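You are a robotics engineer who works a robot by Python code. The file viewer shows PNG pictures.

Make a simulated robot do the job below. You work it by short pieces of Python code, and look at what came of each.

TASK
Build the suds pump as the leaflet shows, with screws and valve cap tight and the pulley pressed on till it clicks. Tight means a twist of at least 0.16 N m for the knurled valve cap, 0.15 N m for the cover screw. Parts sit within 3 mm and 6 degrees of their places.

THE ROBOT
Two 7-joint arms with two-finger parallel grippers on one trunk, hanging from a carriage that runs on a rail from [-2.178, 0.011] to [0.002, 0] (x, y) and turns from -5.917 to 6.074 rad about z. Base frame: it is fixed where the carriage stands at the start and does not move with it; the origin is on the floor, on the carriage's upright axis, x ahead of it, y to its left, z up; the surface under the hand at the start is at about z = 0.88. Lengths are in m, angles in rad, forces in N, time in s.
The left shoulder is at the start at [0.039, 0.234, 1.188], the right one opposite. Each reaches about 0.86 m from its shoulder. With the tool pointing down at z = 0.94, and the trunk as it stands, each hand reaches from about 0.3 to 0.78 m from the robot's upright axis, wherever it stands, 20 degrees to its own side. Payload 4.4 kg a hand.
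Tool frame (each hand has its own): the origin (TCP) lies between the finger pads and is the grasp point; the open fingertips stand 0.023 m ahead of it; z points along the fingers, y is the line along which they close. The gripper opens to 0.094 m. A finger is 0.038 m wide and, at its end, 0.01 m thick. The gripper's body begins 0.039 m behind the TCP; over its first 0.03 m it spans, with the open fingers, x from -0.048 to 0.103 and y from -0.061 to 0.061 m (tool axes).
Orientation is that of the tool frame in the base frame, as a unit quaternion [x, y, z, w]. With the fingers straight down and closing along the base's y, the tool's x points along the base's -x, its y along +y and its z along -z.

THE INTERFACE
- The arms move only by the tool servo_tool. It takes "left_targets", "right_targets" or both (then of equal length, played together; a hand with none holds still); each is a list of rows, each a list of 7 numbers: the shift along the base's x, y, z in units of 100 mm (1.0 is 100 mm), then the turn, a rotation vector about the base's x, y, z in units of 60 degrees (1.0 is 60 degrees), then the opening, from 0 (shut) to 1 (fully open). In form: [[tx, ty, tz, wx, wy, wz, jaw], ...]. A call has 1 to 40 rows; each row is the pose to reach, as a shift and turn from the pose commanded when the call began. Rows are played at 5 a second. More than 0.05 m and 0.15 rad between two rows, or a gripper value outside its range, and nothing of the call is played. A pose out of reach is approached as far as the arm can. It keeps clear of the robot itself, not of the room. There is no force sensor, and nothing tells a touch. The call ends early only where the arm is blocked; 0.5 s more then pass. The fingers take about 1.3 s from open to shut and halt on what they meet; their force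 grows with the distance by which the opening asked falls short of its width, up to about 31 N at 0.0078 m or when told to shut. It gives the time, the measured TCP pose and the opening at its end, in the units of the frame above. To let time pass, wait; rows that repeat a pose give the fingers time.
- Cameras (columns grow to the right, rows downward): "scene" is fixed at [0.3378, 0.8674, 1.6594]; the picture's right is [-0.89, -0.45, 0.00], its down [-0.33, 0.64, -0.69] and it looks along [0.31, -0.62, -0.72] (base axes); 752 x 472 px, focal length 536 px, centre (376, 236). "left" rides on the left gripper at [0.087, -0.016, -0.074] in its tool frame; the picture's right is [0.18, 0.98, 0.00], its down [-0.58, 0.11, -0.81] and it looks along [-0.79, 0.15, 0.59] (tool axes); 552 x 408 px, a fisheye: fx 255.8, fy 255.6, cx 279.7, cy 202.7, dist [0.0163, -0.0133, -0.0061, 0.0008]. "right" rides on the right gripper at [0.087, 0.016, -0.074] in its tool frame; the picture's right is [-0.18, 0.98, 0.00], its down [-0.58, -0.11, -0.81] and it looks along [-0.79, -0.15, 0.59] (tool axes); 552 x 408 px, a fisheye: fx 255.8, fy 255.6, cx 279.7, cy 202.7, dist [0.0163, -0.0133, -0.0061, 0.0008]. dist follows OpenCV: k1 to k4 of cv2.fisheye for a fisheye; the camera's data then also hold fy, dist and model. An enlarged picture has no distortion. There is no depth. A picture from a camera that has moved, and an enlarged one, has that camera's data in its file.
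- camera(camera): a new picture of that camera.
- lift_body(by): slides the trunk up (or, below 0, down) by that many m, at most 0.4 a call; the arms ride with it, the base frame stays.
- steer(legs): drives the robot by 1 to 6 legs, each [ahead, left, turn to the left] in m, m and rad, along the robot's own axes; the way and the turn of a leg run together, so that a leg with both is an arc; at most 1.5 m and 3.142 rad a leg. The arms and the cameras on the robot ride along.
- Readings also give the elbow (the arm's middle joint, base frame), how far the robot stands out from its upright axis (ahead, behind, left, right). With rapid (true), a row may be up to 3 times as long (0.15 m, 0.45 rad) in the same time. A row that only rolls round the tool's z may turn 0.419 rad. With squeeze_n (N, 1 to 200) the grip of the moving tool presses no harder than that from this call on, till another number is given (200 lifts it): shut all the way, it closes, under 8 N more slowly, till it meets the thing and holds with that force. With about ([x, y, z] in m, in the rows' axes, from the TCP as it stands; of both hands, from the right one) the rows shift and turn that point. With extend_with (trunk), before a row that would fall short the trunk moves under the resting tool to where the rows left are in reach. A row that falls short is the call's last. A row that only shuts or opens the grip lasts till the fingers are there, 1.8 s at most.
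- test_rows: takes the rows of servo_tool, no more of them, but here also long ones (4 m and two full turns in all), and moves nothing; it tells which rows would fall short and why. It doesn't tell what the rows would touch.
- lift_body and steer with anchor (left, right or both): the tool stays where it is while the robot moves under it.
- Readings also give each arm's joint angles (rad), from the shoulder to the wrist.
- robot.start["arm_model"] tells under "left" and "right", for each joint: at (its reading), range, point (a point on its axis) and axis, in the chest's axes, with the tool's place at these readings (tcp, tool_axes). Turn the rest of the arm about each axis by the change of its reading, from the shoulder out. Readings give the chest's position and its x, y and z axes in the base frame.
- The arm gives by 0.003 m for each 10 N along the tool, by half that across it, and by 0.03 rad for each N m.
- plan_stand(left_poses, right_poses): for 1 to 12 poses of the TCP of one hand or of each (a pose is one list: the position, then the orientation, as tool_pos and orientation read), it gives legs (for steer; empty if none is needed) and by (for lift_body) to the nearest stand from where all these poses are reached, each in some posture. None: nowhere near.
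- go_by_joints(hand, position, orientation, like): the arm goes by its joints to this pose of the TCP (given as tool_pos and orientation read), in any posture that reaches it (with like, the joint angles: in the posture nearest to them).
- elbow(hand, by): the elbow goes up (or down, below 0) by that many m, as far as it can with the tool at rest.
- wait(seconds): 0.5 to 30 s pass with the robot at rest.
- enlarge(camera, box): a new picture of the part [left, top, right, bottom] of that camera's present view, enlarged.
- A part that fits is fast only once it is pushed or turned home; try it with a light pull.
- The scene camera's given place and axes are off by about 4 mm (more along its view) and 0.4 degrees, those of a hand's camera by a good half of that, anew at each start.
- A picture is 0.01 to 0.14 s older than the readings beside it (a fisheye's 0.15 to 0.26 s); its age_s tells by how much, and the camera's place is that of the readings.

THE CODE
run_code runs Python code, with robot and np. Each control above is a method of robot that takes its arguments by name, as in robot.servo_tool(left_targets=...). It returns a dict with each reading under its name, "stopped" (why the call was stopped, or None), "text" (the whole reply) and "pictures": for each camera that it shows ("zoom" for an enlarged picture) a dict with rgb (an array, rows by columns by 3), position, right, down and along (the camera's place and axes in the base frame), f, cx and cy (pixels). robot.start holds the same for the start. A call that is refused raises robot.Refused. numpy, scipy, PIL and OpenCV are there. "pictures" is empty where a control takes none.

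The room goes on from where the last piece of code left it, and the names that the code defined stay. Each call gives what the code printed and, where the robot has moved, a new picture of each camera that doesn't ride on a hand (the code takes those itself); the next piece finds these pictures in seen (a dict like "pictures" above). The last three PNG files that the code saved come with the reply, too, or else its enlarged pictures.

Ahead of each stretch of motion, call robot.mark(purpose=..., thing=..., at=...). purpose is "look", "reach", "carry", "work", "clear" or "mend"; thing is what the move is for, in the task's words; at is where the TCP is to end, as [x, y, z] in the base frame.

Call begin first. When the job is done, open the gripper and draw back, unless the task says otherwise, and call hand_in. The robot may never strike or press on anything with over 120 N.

Request:
begin()

```text
The code runs in /workdir/runs/start0.
clock: 0.0
left_tool_pos: [0.5338, 0.2919, 1.2256]
left_orientation: [0.0, 1.0, -0.001, 0.0]
left_gripper_width: 0.0943
left_joint angles: [1.744, 0.813, -1.253, 1.587, 1.71, -2.011, 0.824]
left_elbow: [0.3108, 0.4846, 1.2453]
right_tool_pos: [0.599, -0.1582, 1.1929]
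right_orientation: [0.0, 1.0, 0.0, 0.0]
right_gripper_width: 0.094
right_joint angles: [1.623, 0.438, -1.152, 1.326, 1.506, -2.009, 0.883]
right_elbow: [0.3897, -0.3675, 1.2192]
trunk travel left (down, up): [-0.325, 0.445]
robot x, y, heading: [-0.0046, 0.003, -0.004]
stands out: [0.657, 0.094, 0.565, 0.45]
chest position: [-0.0007, 0.0002, 1.1878]
chest axes: [[1.0, 0.0, 0.0], [0.0, 1.0, 0.0], [0.0, 0.0, 1.0]]
at 0 s; pictures: scene
```

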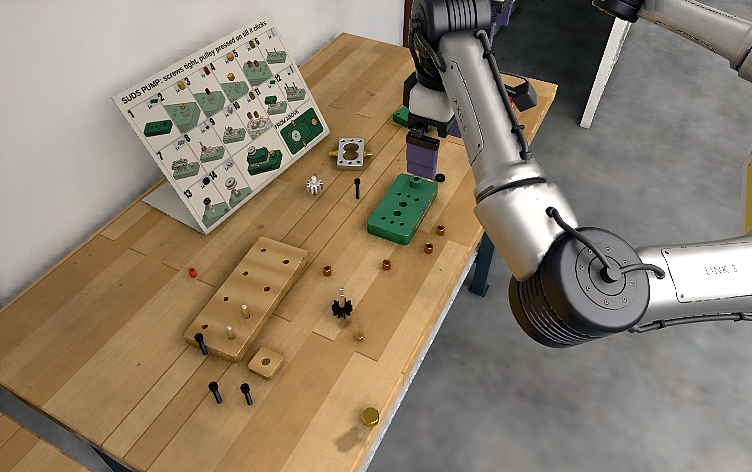

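```python
from PIL import Image
import cv2
def save(p,name):
    Image.fromarray(np.asarray(p['rgb']).astype(np.uint8)).save(name)
print(robot.start.keys())
r=robot.enlarge(camera='scene',box=[105,5,340,240]); save(r['pictures']['zoom'],'leaf.png')
print(r['text'], r['pictures']['zoom']['rgb'].shape)
r=robot.camera(camera='left'); save(r['pictures']['left'],'l.png')
r=robot.camera(camera='right'); save(r['pictures']['right'],'r.png')
print({k:v for k,v in r['pictures']['right'].items() if k!='rgb'})
print(robot.start['arm_model'])
```

```text
dict_keys(['stopped', 'text', 'clock', 'left_tool_pos', 'left_orientation', 'left_gripper_width', 'left_joint angles', 'left_elbow', 'right_tool_pos', 'right_orientation', 'right_gripper_width', 'right_joint angles', 'right_elbow', 'trunk travel left (down, up)', 'robot x, y, heading', 'stands out', 'chest position', 'chest axes', 'pictures', 'arm_model'])
2.01 times; it has an f, cx and cy of its own (472, 752, 3)
{'position': array([ 0.5139, -0.1439,  1.2667]), 'right': array([ 1.846e-01,  9.828e-01, -1.000e-04]), 'down': array([ 0.5794, -0.1087,  0.8078]), 'along': array([ 0.7939, -0.1492, -0.5895]), 'f': 255.8, 'cx': 279.7, 'cy': 202.7, 'fy': 255.6, 'dist': array([ 0.0163, -0.0133, -0.0061,  0.0008]), 'model': 'fisheye', 'age_s': 0.187}
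{'left': {'at': [1.74411, 0.81402, -1.25297, 1.5872, 1.7099, -2.00992, 0.82414], 'range': [[-1.15192, 2.96706], [-0.40143, 2.56563], [-2.56563, 2.56563], [0.03491, 2.51327], [-2.86234, 2.86234], [-2.00713, 2.00713], [-3.00197, 3.00197]], 'point': [[0.04, 0.1614, 0.0], [0.04, 0.2344, 0.0], [0.116, 0.316, 0.0133], [0.3129, 0.4862, 0.0577], [0.3984, 0.4395, 0.1059], [0.5346, 0.2925, 0.1999], [0.5346, 0.2925, 0.1449]], 'axis': [[0.0, -1.0, 0.0], [-0.1724, 0.0, 0.985], [-0.6763, -0.7271, -0.1184], [0.3876, -0.2145, -0.8965], [-0.6153, 0.664, -0.4249], [-0.7336, -0.6796, 0.0002], [0.0003, 0.0, 1.0]], 'slides': [False, False, False, False, False, False, False], 'tcp': [0.5345, 0.2925, 0.0379], 'tool_axes': [[-1.0, -0.0006, 0.0003], [-0.0006, 1.0, 0.0], [-0.0003, 0.0, -1.0]]}, 'right': {'at': [1.62263, 0.43878, -1.15279, 1.3261, 1.50657, -2.00905, 0.88279], 'range': [[-1.15192, 2.96706], [-0.40143, 2.56563], [-2.56563, 2.56563], [0.03491, 2.51327], [-2.86234, 2.86234], [-2.00713, 2.00713], [-3.00197, 3.00197]], 'point': [[0.04, -0.1614, 0.0], [0.04, -0.2343, 0.0], [0.1416, -0.2821, 0.0053], [0.39, -0.3676, 0.0309], [0.4746, -0.3138, 0.0733], [0.6018, -0.1589, 0.1672], [0.6018, -0.159, 0.1122]], 'axis': [[0.0, -1.0, 0.0], [0.0518, 0.0, -0.9987], [0.9041, -0.4248, 0.0469], [-0.2196, -0.3675, 0.9037], [0.5747, 0.6998, 0.4242], [0.7726, -0.6349, 0.0005], [0.0003, -0.0004, -1.0]], 'slides': [False, False, False, False, False, False, False], 'tcp': [0.6018, -0.159, 0.0052], 'tool_axes': [[-1.0, -0.0001, -0.0003], [-0.0001, 1.0, -0.0004], [0.0003, -0.0004, -1.0]]}}
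at 0 s; pictures: leaf.png, l.png, r.png
```

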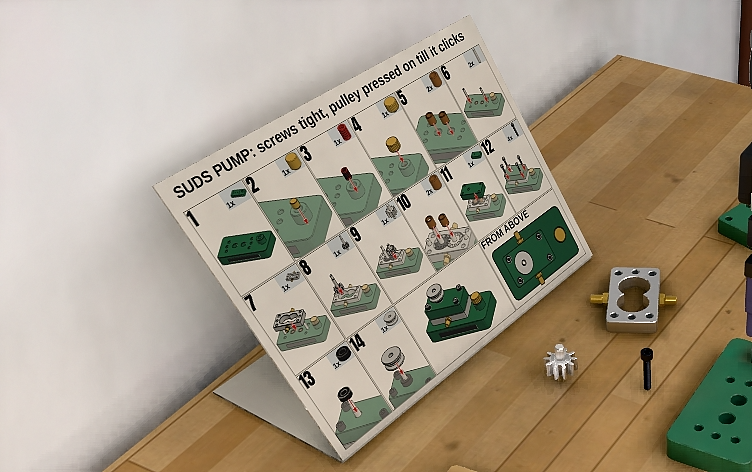

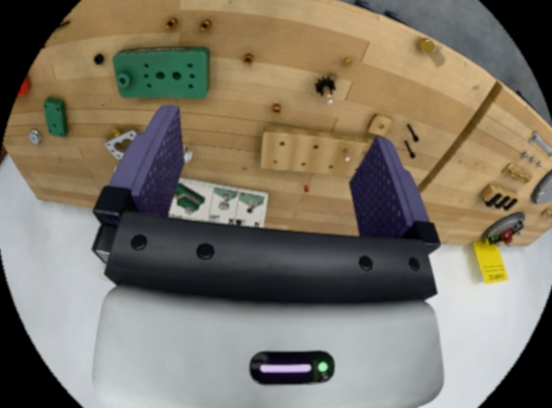

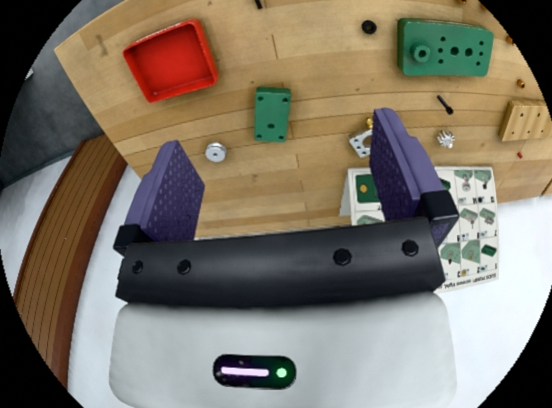

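```python
def zoom(cam,box,name=None):
    r=robot.enlarge(camera=cam,box=box); p=r['pictures']['zoom']
    if name: save(p,name)
    return p
# rectify leaflet from 6x zooms
S=robot.start['pictures']['scene']
print({k:v for k,v in S.items() if k!='rgb'})
def mosaic(box,sc=6,cam='scene'):
    x0,y0,x1,y1=box
    W=int((x1-x0)*sc);H=int((y1-y0)*sc)
    out=np.zeros((H,W,3),np.uint8)
    tw,th=752/sc,472/sc
    for yy in np.arange(y0,y1,th-4):
        for xx in np.arange(x0,x1,tw-4):
            b=[xx,yy,xx+tw,yy+th]
            if b[2]>752: b[0]-=b[2]-752;b[2]=752
            if b[3]>472: b[1]-=b[3]-472;b[3]=472
            p=zoom(cam,[float(v) for v in b])
            s=p['f']/S['f']
            # base px u = (U-cx)/s+S.cx
            M=np.array([[sc/s,0,(-p['cx']/s+S['cx']-x0)*sc],[0,sc/s,(-p['cy']/s+S['cy']-y0)*sc]])
            w=cv2.warpAffine(p['rgb'],M,(W,H),flags=cv2.INTER_LINEAR)
            m=cv2.warpAffine(np.ones(p['rgb'].shape[:2],np.uint8)*255,M,(W,H),flags=cv2.INTER_LINEAR)>250
            out[m]=w[m]
    return out
lm=mosaic([105,5,340,240])
src=(np.array([[111,97],[269,12],[330,132],[206,234]])-[105,5])*6
dst=np.array([[0,0],[2000,0],[2000,1500],[0,1500]])
H=cv2.getPerspectiveTransform(src.astype(np.float32),dst.astype(np.float32))
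lr=cv2.warpPerspective(lm,H,(2000,1500),flags=cv2.INTER_CUBIC)
Image.fromarray(lr).save('leafrect.png')
Image.fromarray(lr[100:1050,:1050]).save('lA.png')
Image.fromarray(lr[100:1050,950:]).save('lB.png')
```

```text
{'position': array([0.3378, 0.8674, 1.6594]), 'right': array([-0.8911, -0.4538,  0.    ]), 'down': array([-0.3273,  0.6429, -0.6925]), 'along': array([ 0.3142, -0.6171, -0.7214]), 'f': 535.9, 'cx': 376.0, 'cy': 236.0, 'age_s': 0.108}
at 0 s; pictures: leafrect.png, lA.png, lB.png
```

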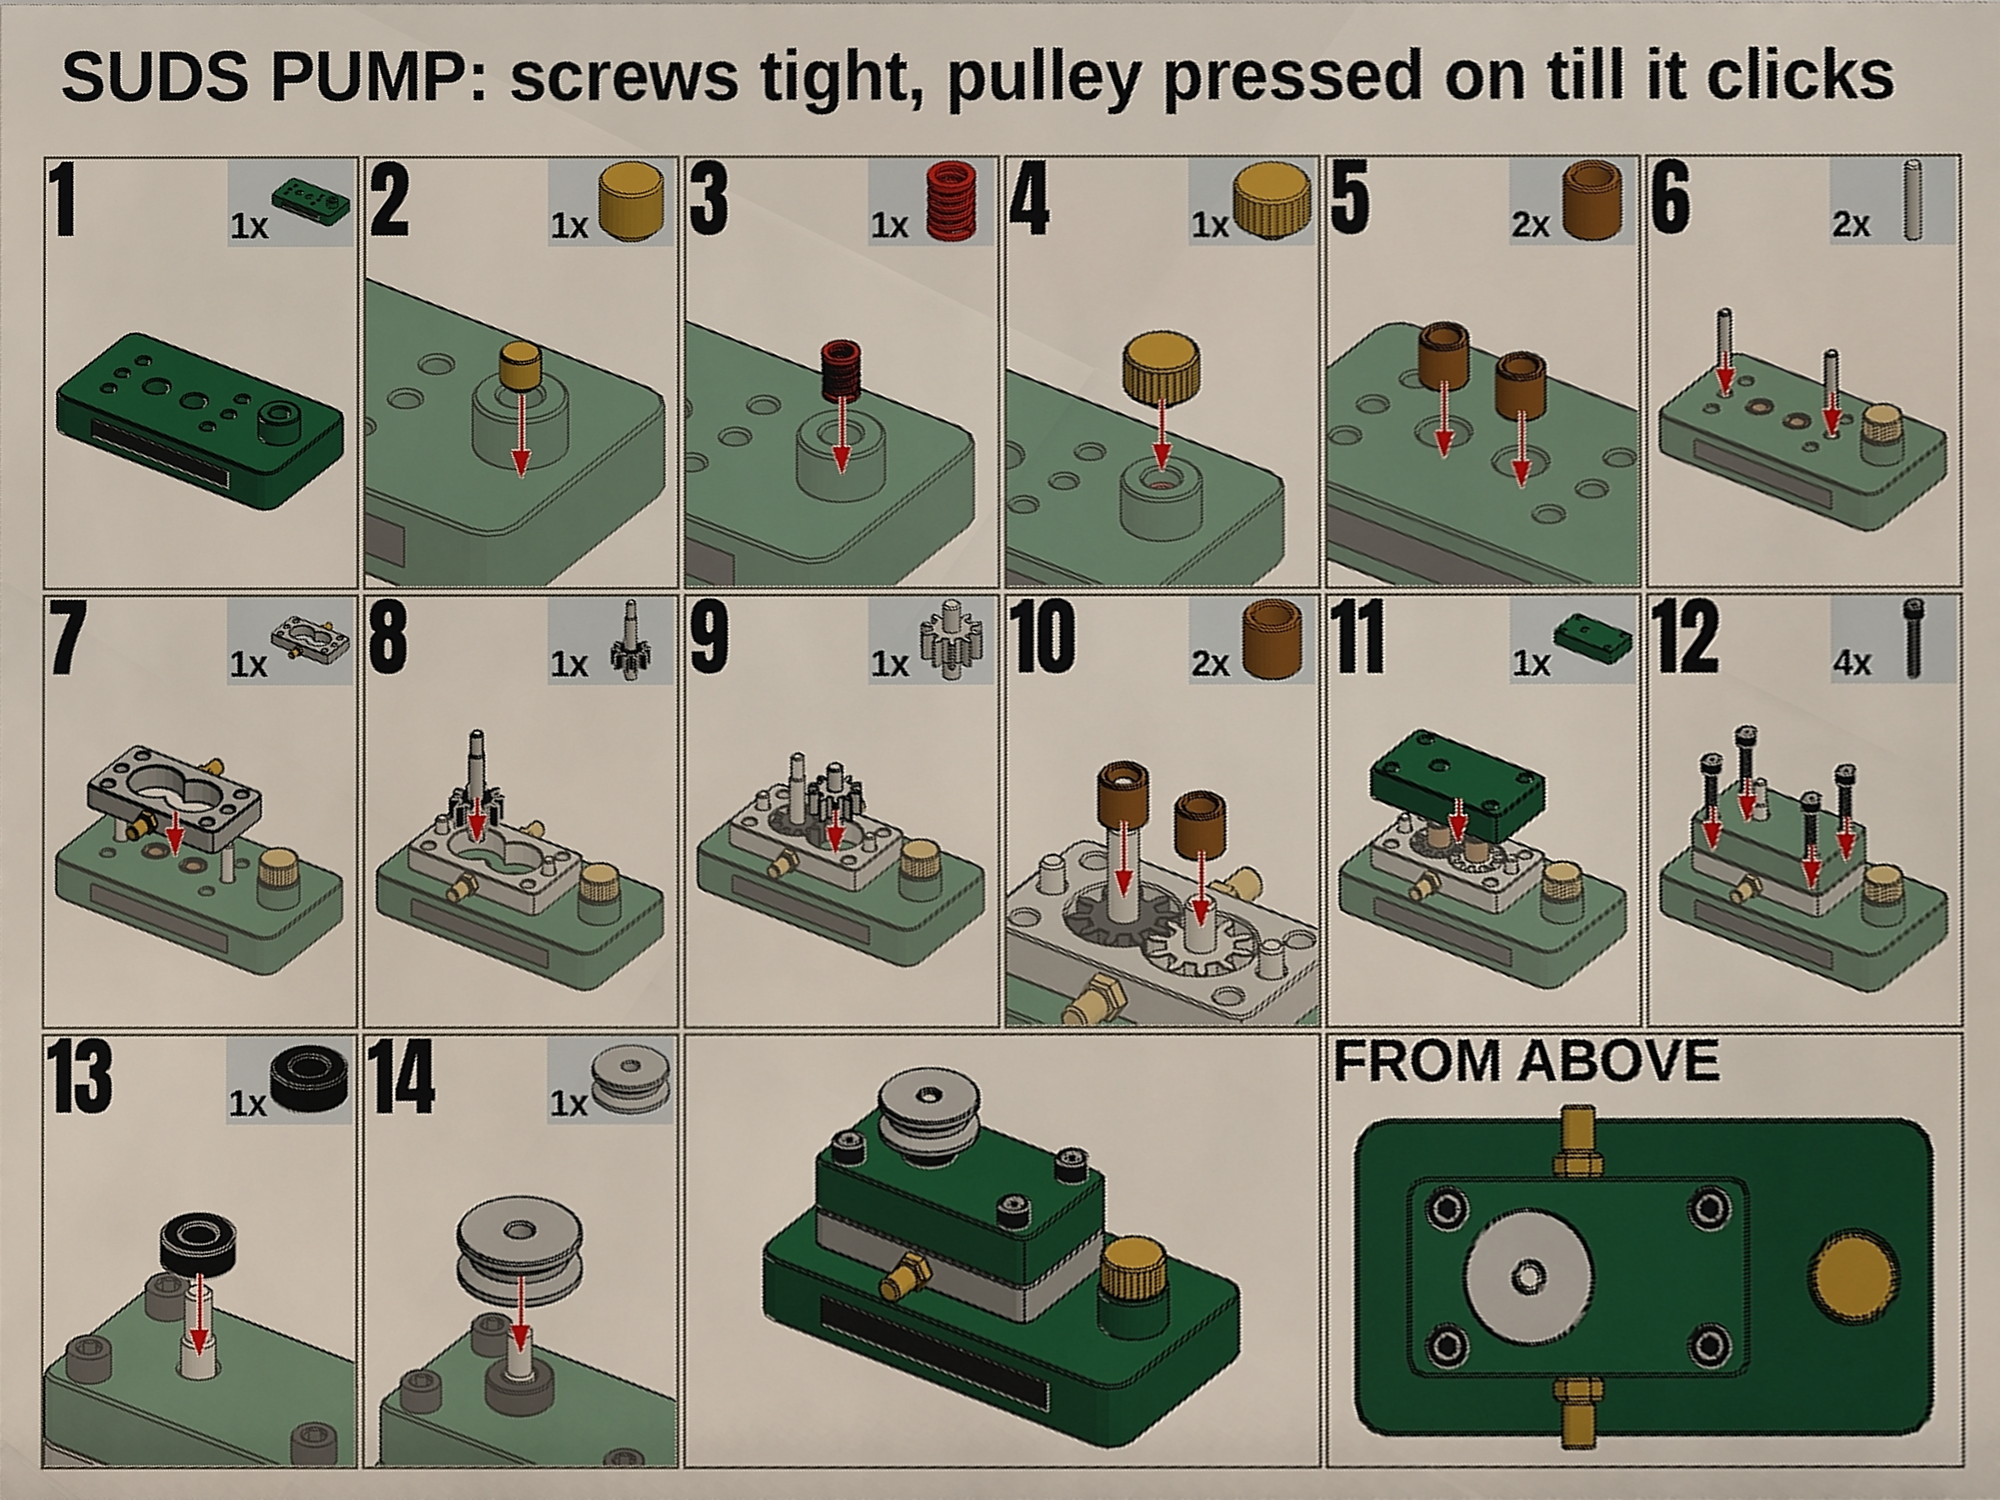

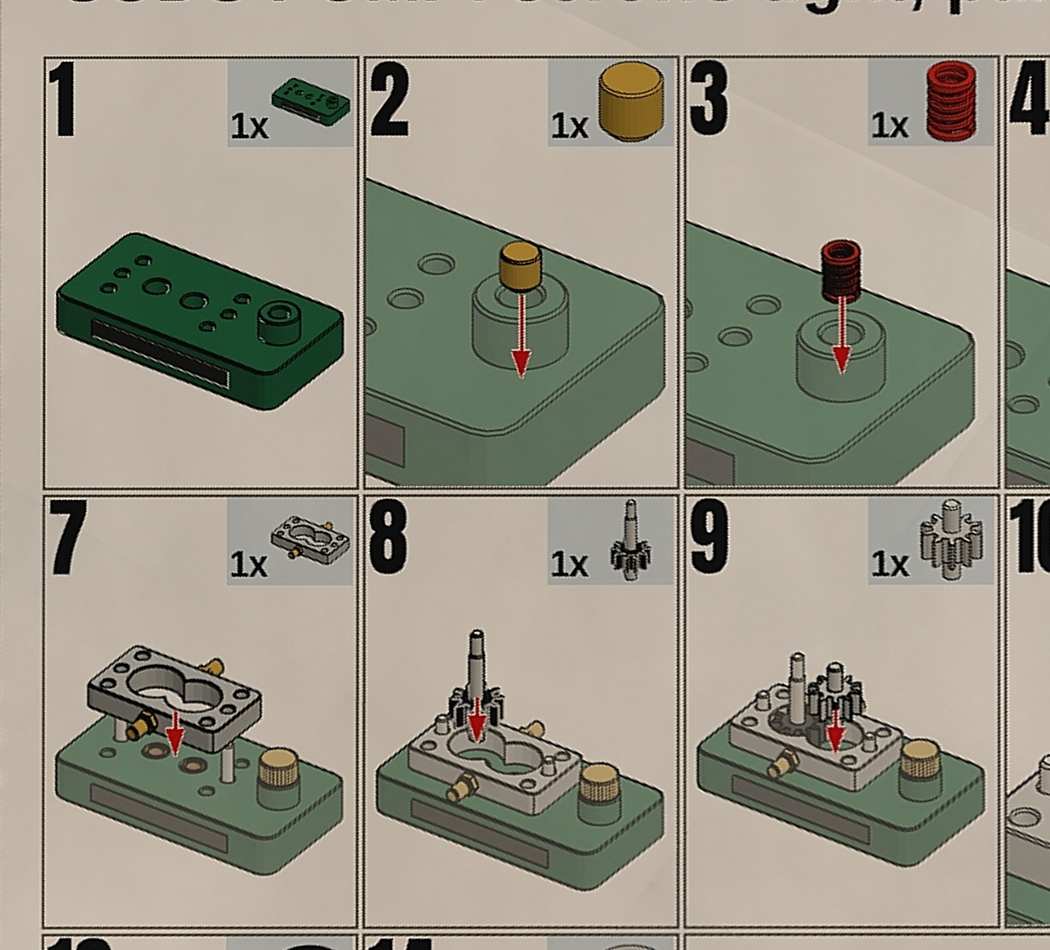

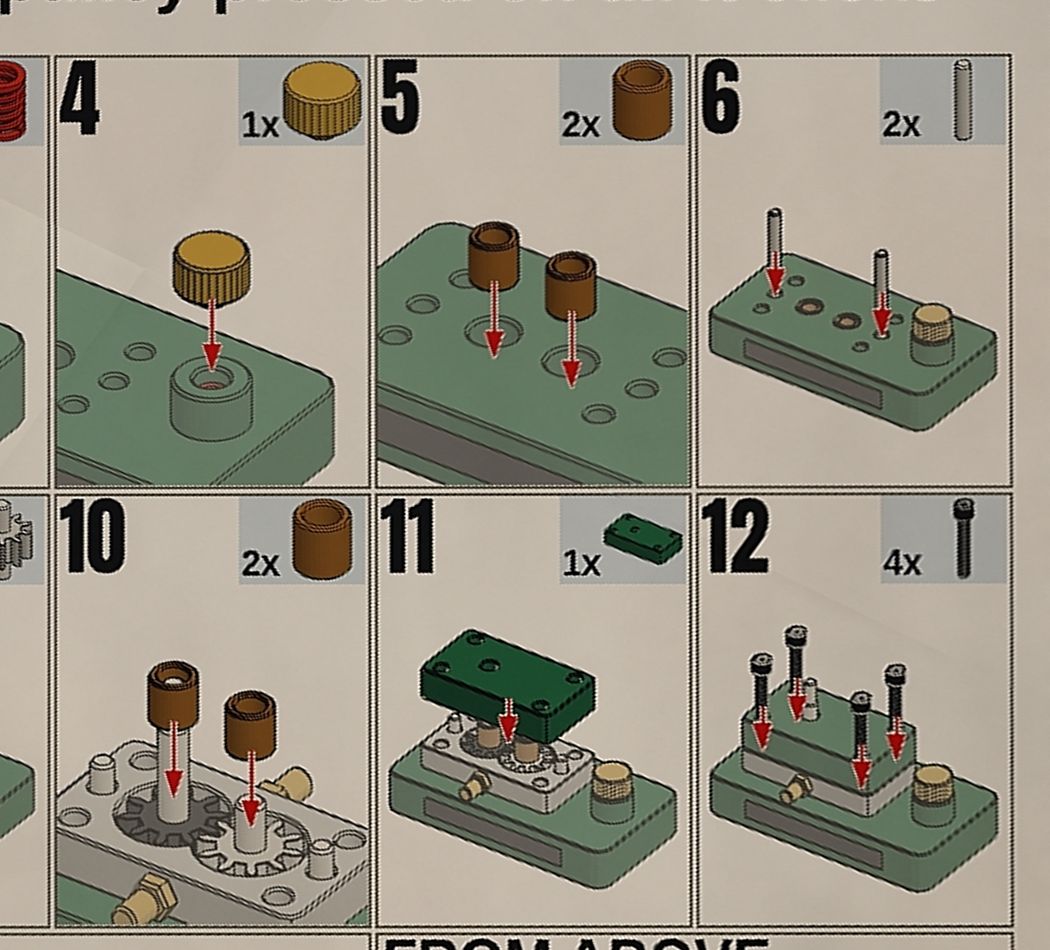

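```python
m1=mosaic([170,220,420,450],5)
Image.fromarray(m1).save('m1.png')
m2=mosaic([290,70,550,290],5)
Image.fromarray(m2).save('m2.png')
```

```text
at 0 s; pictures: m1.png, m2.png
```

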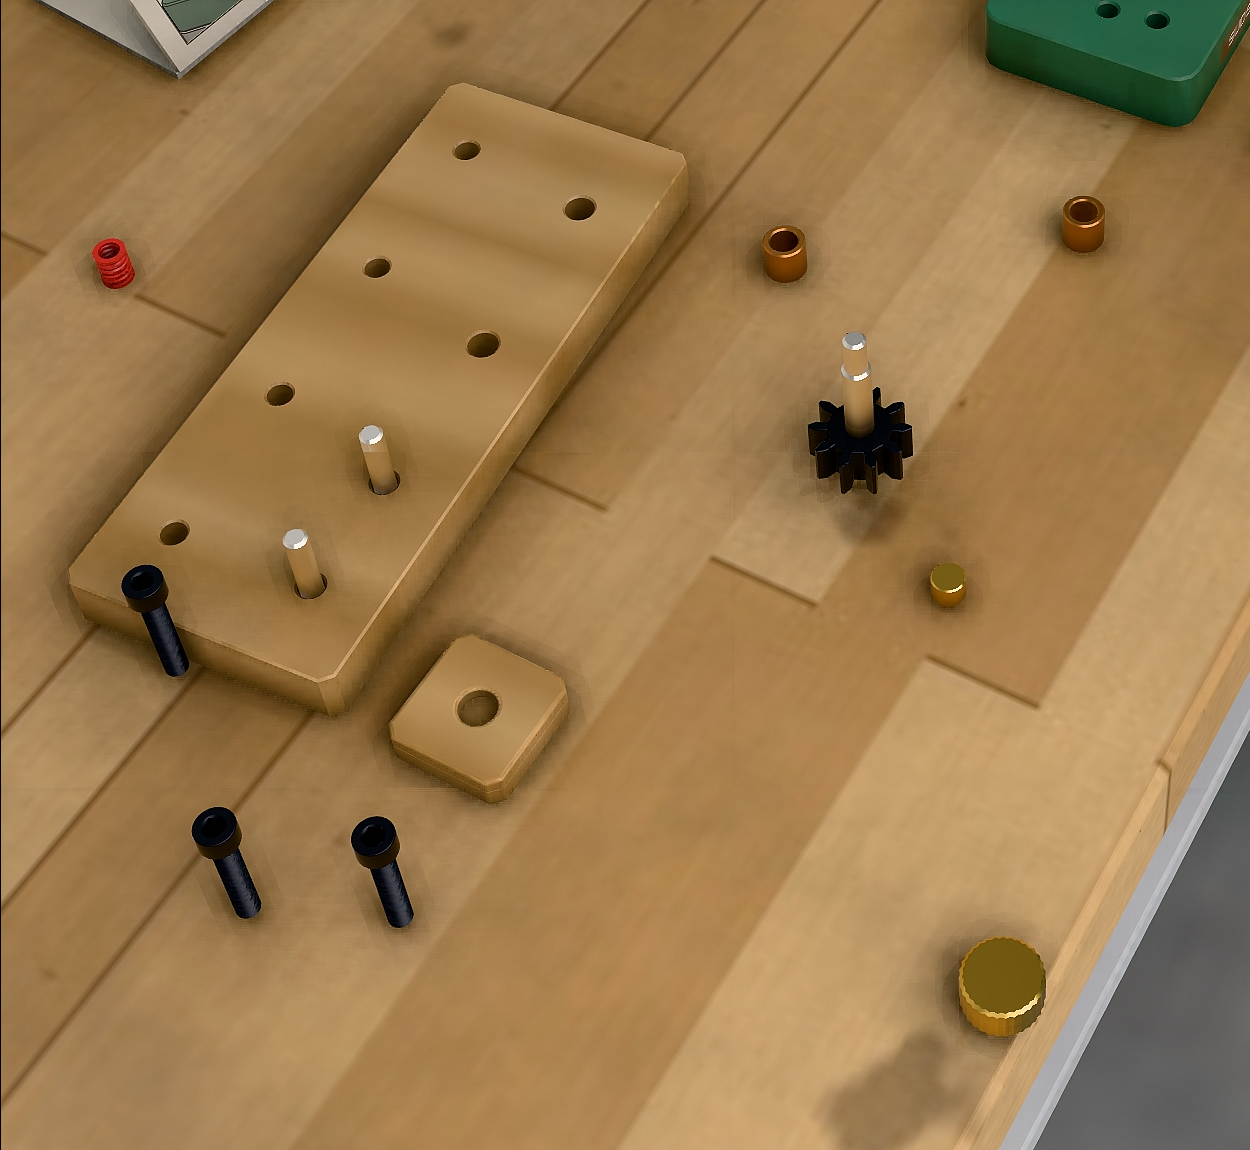

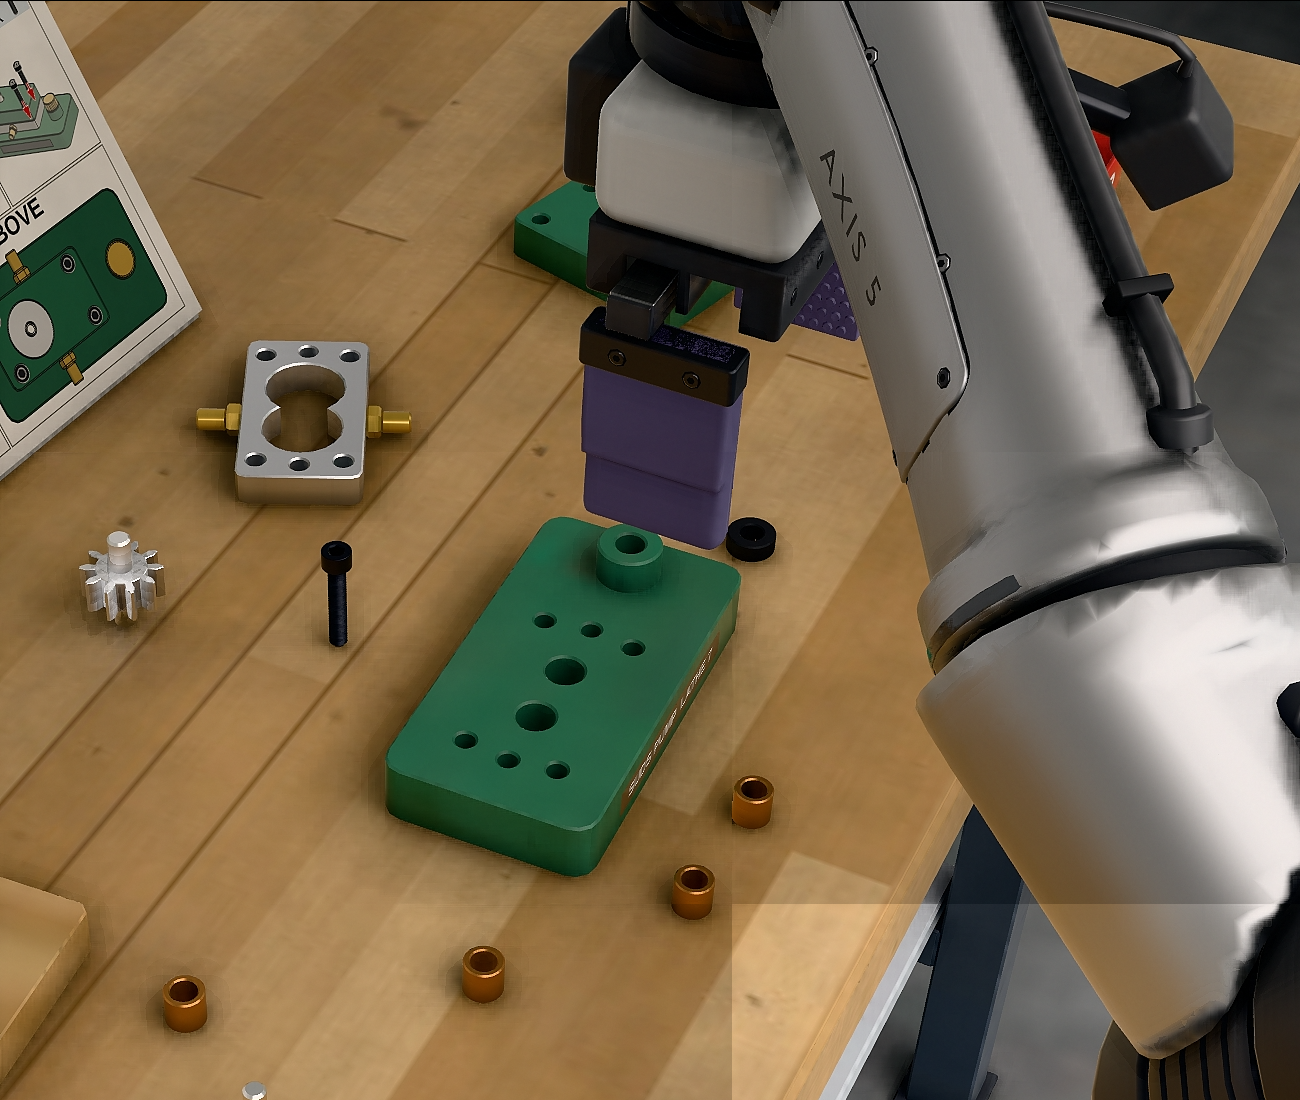

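```python
p=zoom('right',[100,0,400,220],'z1.png'); print({k:v for k,v in p.items() if k!='rgb'},p['rgb'].shape)
p=zoom('right',[330,0,552,200],'z2.png')
p=zoom('left',[0,0,260,190],'z3.png')
```

```text
{'position': array([ 0.5139, -0.1439,  1.2667]), 'right': array([ 1.846e-01,  9.828e-01, -1.000e-04]), 'down': array([ 0.5794, -0.1087,  0.8078]), 'along': array([ 0.7939, -0.1492, -0.5895]), 'f': 295.0, 'cx': 353.8, 'cy': 463.6, 'age_s': 0.187} (552, 552, 3)
at 0 s; pictures: z1.png, z2.png, z3.png
```

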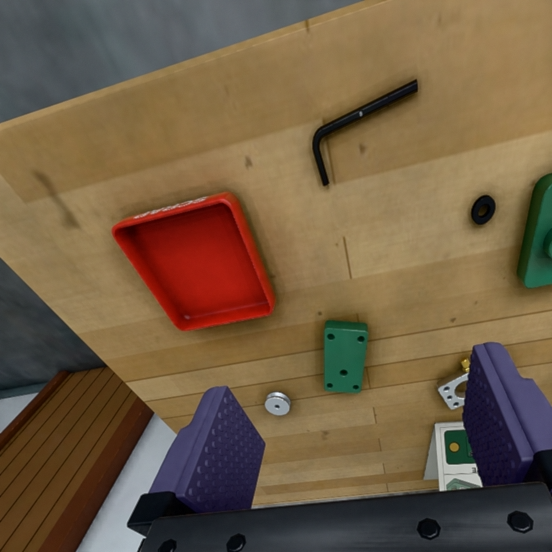

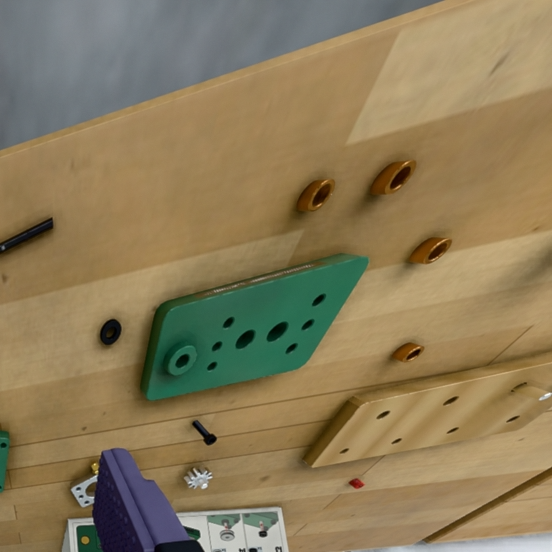

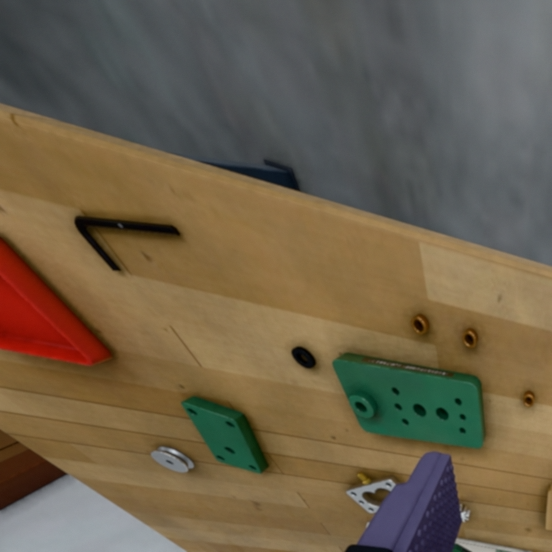

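```python
lib = r'''
import numpy as np, cv2
from PIL import Image, ImageDraw
from scipy.spatial.transform import Rotation as Rot
from scipy.optimize import least_squares
from scipy.ndimage import map_coordinates, gaussian_filter
def Rcam(p):
    R=np.array([p['right'],p['down'],p['along']],float)
    U,_,Vt=np.linalg.svd(R); return U@Vt
def proj(p,X):
    X=np.asarray(X,float); c=(X-np.asarray(p['position']))@Rcam(p).T
    if p.get('model')=='fisheye':
        r=np.hypot(c[...,0],c[...,1]); th=np.arctan2(r,c[...,2]); k=p['dist']
        td=th*(1+k[0]*th**2+k[1]*th**4+k[2]*th**6+k[3]*th**8); s=td/np.maximum(r,1e-12)
        return np.stack([p['f']*c[...,0]*s+p['cx'],p['fy']*c[...,1]*s+p['cy']],-1)
    return np.stack([p['f']*c[...,0]/c[...,2]+p['cx'],p['f']*c[...,1]/c[...,2]+p['cy']],-1)
def ray(p,uv):
    uv=np.asarray(uv,float)
    if p.get('model')=='fisheye':
        x=(uv[...,0]-p['cx'])/p['f'];y=(uv[...,1]-p['cy'])/p['fy'];td=np.hypot(x,y);k=p['dist'];th=td.copy()
        for _ in range(20): th=td/(1+k[0]*th**2+k[1]*th**4+k[2]*th**6+k[3]*th**8)
        s=np.sin(th)/np.maximum(td,1e-12); d=np.stack([x*s,y*s,np.cos(th)],-1)
    else:
        d=np.stack([(uv[...,0]-p['cx'])/p['f'],(uv[...,1]-p['cy'])/p['f'],np.ones(uv.shape[:-1])],-1)
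    d=d@Rcam(p); return d/np.linalg.norm(d,axis=-1,keepdims=True)
def onz(p,uv,z):
    d=ray(p,uv);o=np.asarray(p['position']); t=(z-o[2])/d[...,2]; return o+d*t[...,None]
def tri(obs):
    A=np.zeros((3,3));b=np.zeros(3)
    for p,uv in obs:
        d=ray(p,uv);M=np.eye(3)-np.outer(d,d);A+=M;b+=M@np.asarray(p['position'])
    X=np.linalg.solve(A,b)
    return X,[float(np.linalg.norm(np.cross(ray(p,uv),X-np.asarray(p['position'])))) for p,uv in obs]
def save(p,name):
    a=p['rgb'] if isinstance(p,dict) else p
    Image.fromarray(np.asarray(a).astype(np.uint8)).save(name)
def ortho(p,c,z,half,res=0.0001):
    # top view: up = +x, left = +y
    hx,hy=(half,half) if np.isscalar(half) else half
    xs=c[0]+hx-np.arange(int(round(2*hx/res))+1)*res; ys=c[1]+hy-np.arange(int(round(2*hy/res))+1)*res
    G=np.stack(list(np.meshgrid(xs,ys,indexing='ij'))+[np.full((len(xs),len(ys)),z)],-1)
    uv=proj(p,G).astype(np.float32)
    return cv2.remap(np.ascontiguousarray(p['rgb']),uv[...,0],uv[...,1],cv2.INTER_CUBIC)
def tile(ims,n):
    h=max(i.shape[0] for i in ims);w=max(i.shape[1] for i in ims)
    out=np.zeros((h*((len(ims)+n-1)//n),w*n,3),np.uint8)
    for k,i in enumerate(ims): out[(k//n)*h:(k//n)*h+i.shape[0],(k%n)*w:(k%n)*w+i.shape[1]]=i
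    return out
'''
open('lib.py','w').write(lib); exec(lib)
np.set_printoptions(precision=4,suppress=True,linewidth=150)
L0=robot.camera(camera='left')['pictures']['left']; R0=robot.camera(camera='right')['pictures']['right']
print(L0['position']-np.array(robot.start['left_tool_pos']),R0['position']-np.array(robot.start['right_tool_pos']))
print(L0['right'],L0['down'],L0['along'])
print(tri([(S,(290+565/5,70+671/5)),(L0,(161,75)),(R0,(454,50))]))
print(tri([(S,(290+536/5,70+716/5)),(L0,(176,75)),(R0,(468,51))]))
pl=zoom('left',[110,30,215,120],'z1.png'); print({k:v for k,v in pl.items() if k!='rgb'},pl['rgb'].shape)
pr=zoom('right',[395,10,495,85],'z2.png'); print({k:v for k,v in pr.items() if k!='rgb'},pr['rgb'].shape)
ps=zoom('scene',[340,168,465,247],'z3.png'); print({k:v for k,v in ps.items() if k!='rgb'},ps['rgb'].shape)
```

```text
[-0.0888 -0.0158  0.0738] [-0.0851  0.0143  0.0738]
[-0.183   0.9831 -0.0004] [0.5818 0.1086 0.806 ] [ 0.7924  0.1472 -0.5919]
(array([0.6545, 0.109 , 0.9008]), [0.005778920427199026, 0.005749863876285668, 0.0018604522585454937])
(array([0.6534, 0.1383, 0.9009]), [0.006245326466950506, 0.006249469349169169, 0.0023537044839770675])
{'position': array([0.445 , 0.2761, 1.2994]), 'right': array([-0.183 ,  0.9831, -0.0004]), 'down': array([0.5818, 0.1086, 0.806 ]), 'along': array([ 0.7924,  0.1472, -0.5919]), 'f': 782.3, 'cx': 761.1, 'cy': 797.3, 'age_s': 0.219} (552, 552, 3)
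{'position': array([ 0.5139, -0.1439,  1.2667]), 'right': array([ 0.1846,  0.9828, -0.0001]), 'down': array([ 0.5794, -0.1087,  0.8078]), 'along': array([ 0.7939, -0.1492, -0.5895]), 'f': 340.4, 'cx': -178.1, 'cy': 729.8, 'age_s': 0.187} (552, 552, 3)
{'position': array([0.3378, 0.8674, 1.6594]), 'right': array([-0.8911, -0.4538,  0.    ]), 'down': array([-0.3273,  0.6429, -0.6925]), 'along': array([ 0.3142, -0.6171, -0.7214]), 'f': 3201.9, 'cx': 217.7, 'cy': 406.3, 'age_s': 0.108} (472, 752, 3)
at 0 s; pictures: z1.png, z2.png, z3.png
```

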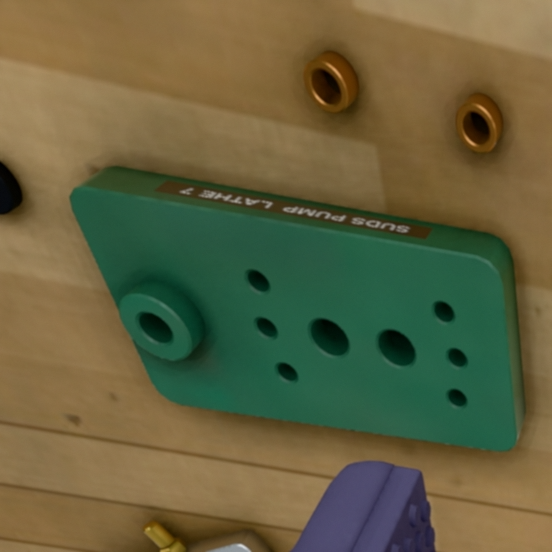

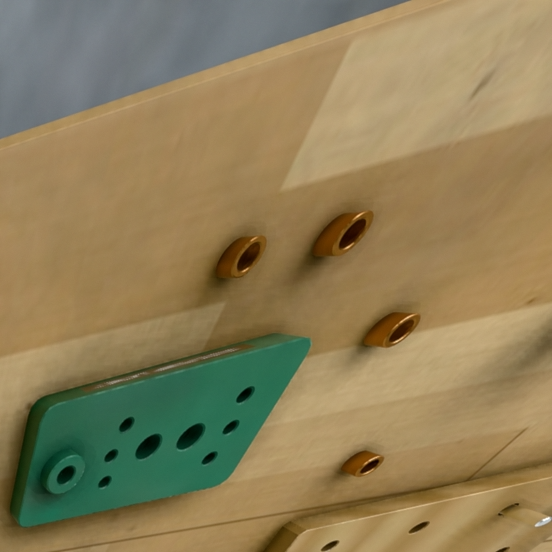

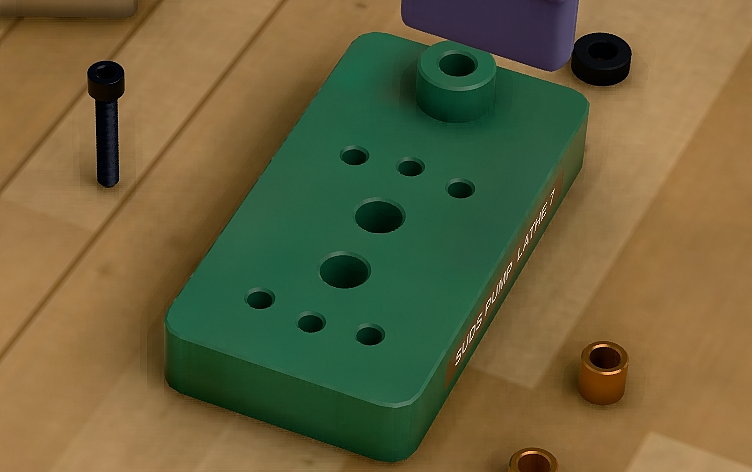

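```python
BASEPIC={'scene':S,'left':L0,'right':R0}
def fresh(cam):
    BASEPIC[cam]=robot.camera(camera=cam)['pictures'][cam]; return BASEPIC[cam]
def look(cam,X,half=0.03,base=None):
    b=base or BASEPIC[cam]; X=np.asarray(X,float)
    uv=proj(b,X); d=np.linalg.norm(X-b['position']); h=half/d*b['f']
    H,W=b['rgb'].shape[:2]
    if cam=='scene': hx,hy=max(h*752/472,62.7),max(h,39.4)
    else: hx=hy=h
    box=[max(0,uv[0]-hx),max(0,uv[1]-hy),min(W,uv[0]+hx),min(H,uv[1]+hy)]
    return zoom(cam,[float(v) for v in box])
zt=0.876
# scene rough positions on the table
pts={'spring':(170+118/5,220+278/5),'poppet':(170+948/5,220+596/5),'cap':(170+1000/5,220+1010/5),'drive':(170+862/5,220+480/5),
'b1':(170+786/5,220+268/5),'b2':(170+1083/5,220+238/5),'b3':(290+693/5,70+905/5),'b4':(290+752/5,70+815/5),
's1':(170+177/5,220+668/5),'s2':(170+248/5,220+910/5),'s3':(170+400/5,220+918/5),'s4':(290+338/5,70+640/5),
'idler':(290+123/5,70+610/5),'house':(290+303/5,70+440/5),'seal':(290+751/5,70+546/5),'blk':(170+480/5,220+728/5)}
for k,v in pts.items(): print(k,onz(S,v,zt))
ims=[]
for cam in ['scene','left','right']:
    p=look(cam,[0.655,0.11,0.9],0.09)
    ims.append(ortho(p,[0.655,0.11],0.901,(0.06,0.11),0.00025))
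save(tile(ims,1),'o.png')
```

```text
spring [0.9395 0.4464 0.876 ]
poppet [0.593 0.428 0.876]
cap [0.5093 0.5506 0.876 ]
drive [0.6429 0.3994 0.876 ]
b1 [0.7167 0.3275 0.876 ]
b2 [0.6228 0.2629 0.876 ]
b3 [0.5679 0.1867 0.876 ]
b4 [0.566  0.1302 0.876 ]
s1 [0.8097 0.57   0.876 ]
s2 [0.7336 0.6284 0.876 ]
s3 [0.6897 0.609  0.876 ]
s4 [0.7667 0.1134 0.876 ]
idler [0.8603 0.139  0.876 ]
house [ 0.8479 -0.0025  0.876 ]
seal [ 0.6306 -0.0267  0.876 ]
blk [0.7062 0.5426 0.876 ]
at 0 s; pictures: o.png
```

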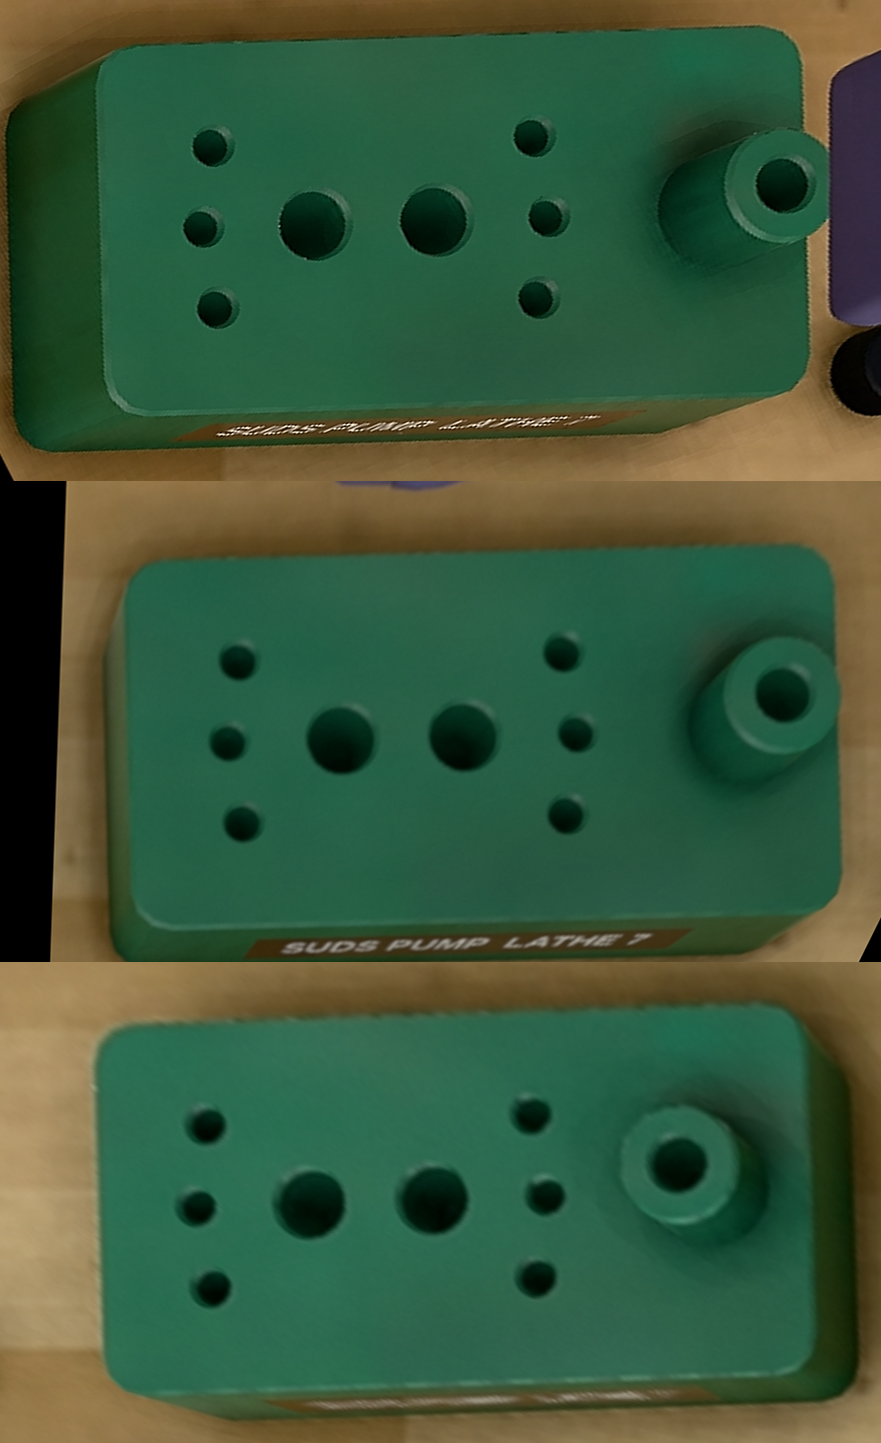

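```python
def toolpose(r,h): return np.array(r[h+'_tool_pos']),Rot.from_quat(r[h+'_orientation']).as_matrix()
P,Rm=toolpose(robot.start,'left')
def draw(p,segs,col=(255,255,0),scale=1):
    im=Image.fromarray(p['rgb']) if not isinstance(p.get('im'),Image.Image) else p['im']
    if scale!=1: im=im.resize((im.width*scale,im.height*scale),Image.BICUBIC)
    d=ImageDraw.Draw(im)
    for s in segs:
        uv=(proj(p,np.asarray(s))+0.5)*scale-0.5; d.line([tuple(q) for q in uv],fill=col,width=1)
    return np.array(im)
def fingersegs(P,Rm,w):
    out=[]
    for s in (-1,1):
        q=np.array([[0.019,s*w/2,-0.02],[0.019,s*w/2,0.023],[-0.019,s*w/2,0.023],[-0.019,s*w/2,-0.02]])
        out.append(P+q@Rm.T)
    return out
a=zoom('left',[85,85,225,225]); b=zoom('left',[320,120,460,260])
P2,Rm2=toolpose(robot.start,'right')
c=zoom('right',[100,120,240,260]); d=zoom('right',[335,95,475,235])
save(tile([draw(a,fingersegs(P,Rm,0.094)),draw(b,fingersegs(P,Rm,0.094)),draw(c,fingersegs(P2,Rm2,0.094)),draw(d,fingersegs(P2,Rm2,0.094))],2),'f.png')
print(onz(S,(585,125),0),onz(S,(745,200),0.),onz(S,(557,85),0.88),onz(S,(360,470),0.88),onz(S,(343,32),0.88))
zoom('scene',[500,0,752,260],'z1.png');
```

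```text
[ 0.4368 -1.7947  0.    ] [-0.3442 -1.5243  0.    ] [ 0.494  -0.5417  0.88  ] [0.4885 0.6216 0.88  ] [ 1.1783 -0.5523  0.88  ]
at 0 s; pictures: f.png, z1.png
```

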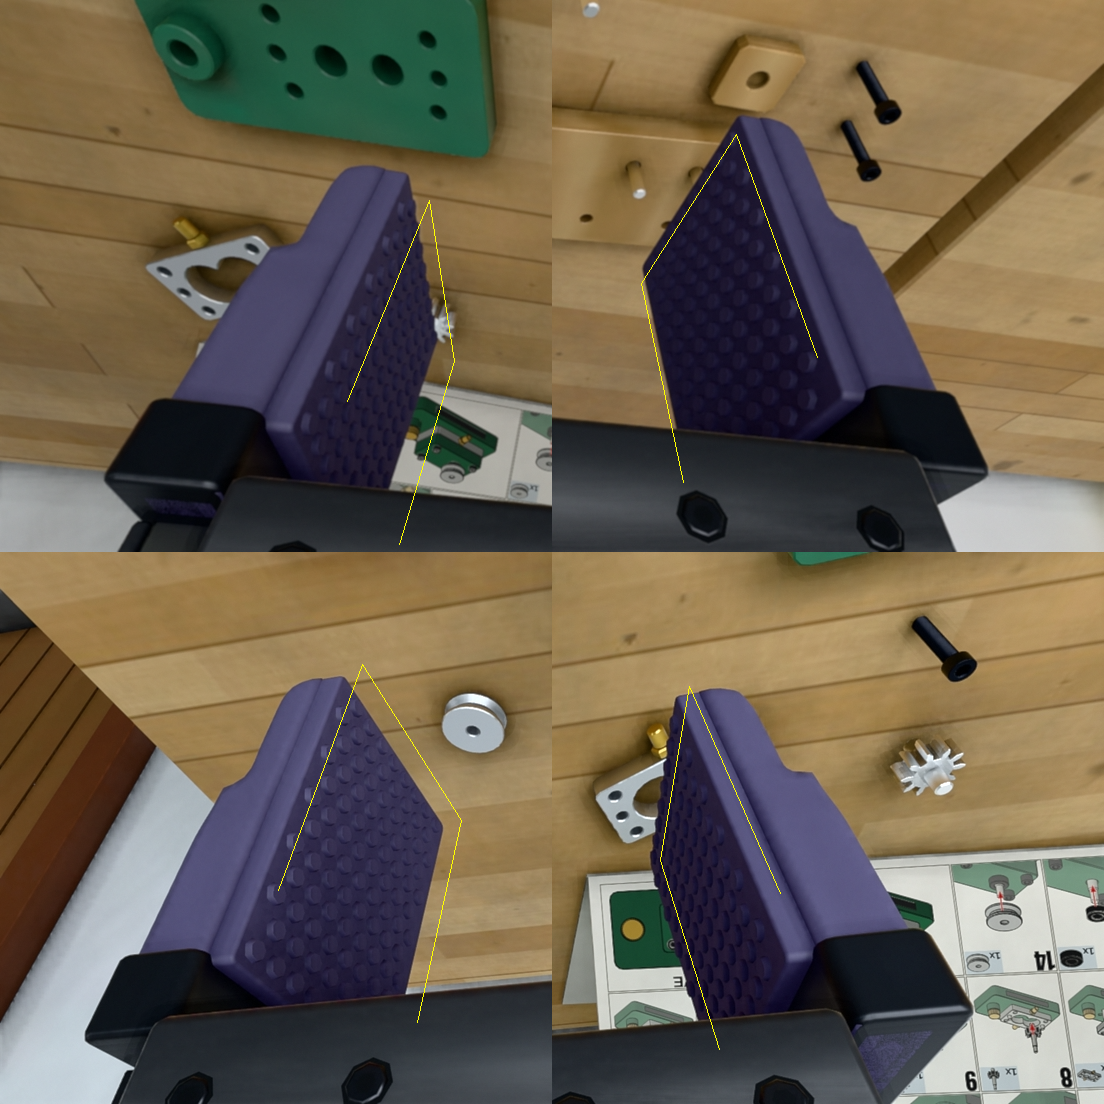

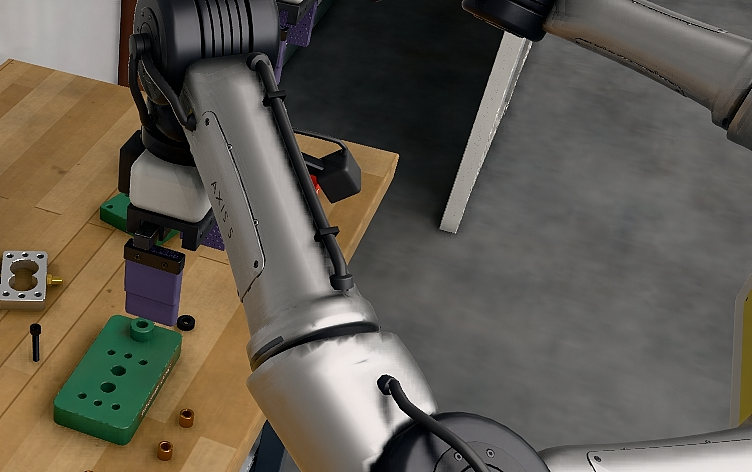

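```python
def planeview(p,O,U,V,hu,hv,res):
    us=np.arange(-hu,hu+1e-9,res);vs=np.arange(-hv,hv+1e-9,res)
    G=np.asarray(O)+us[None,:,None]*np.asarray(U)+vs[:,None,None]*np.asarray(V)
    uv=proj(p,G).astype(np.float32)
    return cv2.remap(np.ascontiguousarray(p['rgb']),uv[...,0],uv[...,1],cv2.INTER_CUBIC)
def boost(im,g=0.6):
    a=im.astype(float)/255; a=a/max(np.percentile(a,98),1e-3); return (np.clip(a,0,1)**g*255).astype(np.uint8)
padL=[zoom('left',[115,100,215,215]),zoom('left',[335,130,435,240])]
padR=[zoom('right',[125,135,225,245]),zoom('right',[350,100,450,225])]
big=lambda im,s:cv2.resize(im,None,fx=s,fy=s,interpolation=cv2.INTER_CUBIC)
save(tile([big(boost(q['rgb']),1.6) for q in padL],2),'f.png')
save(tile([big(boost(q['rgb']),1.6) for q in padR],2),'g.png')
```

```text
at 0 s; pictures: f.png, g.png
```

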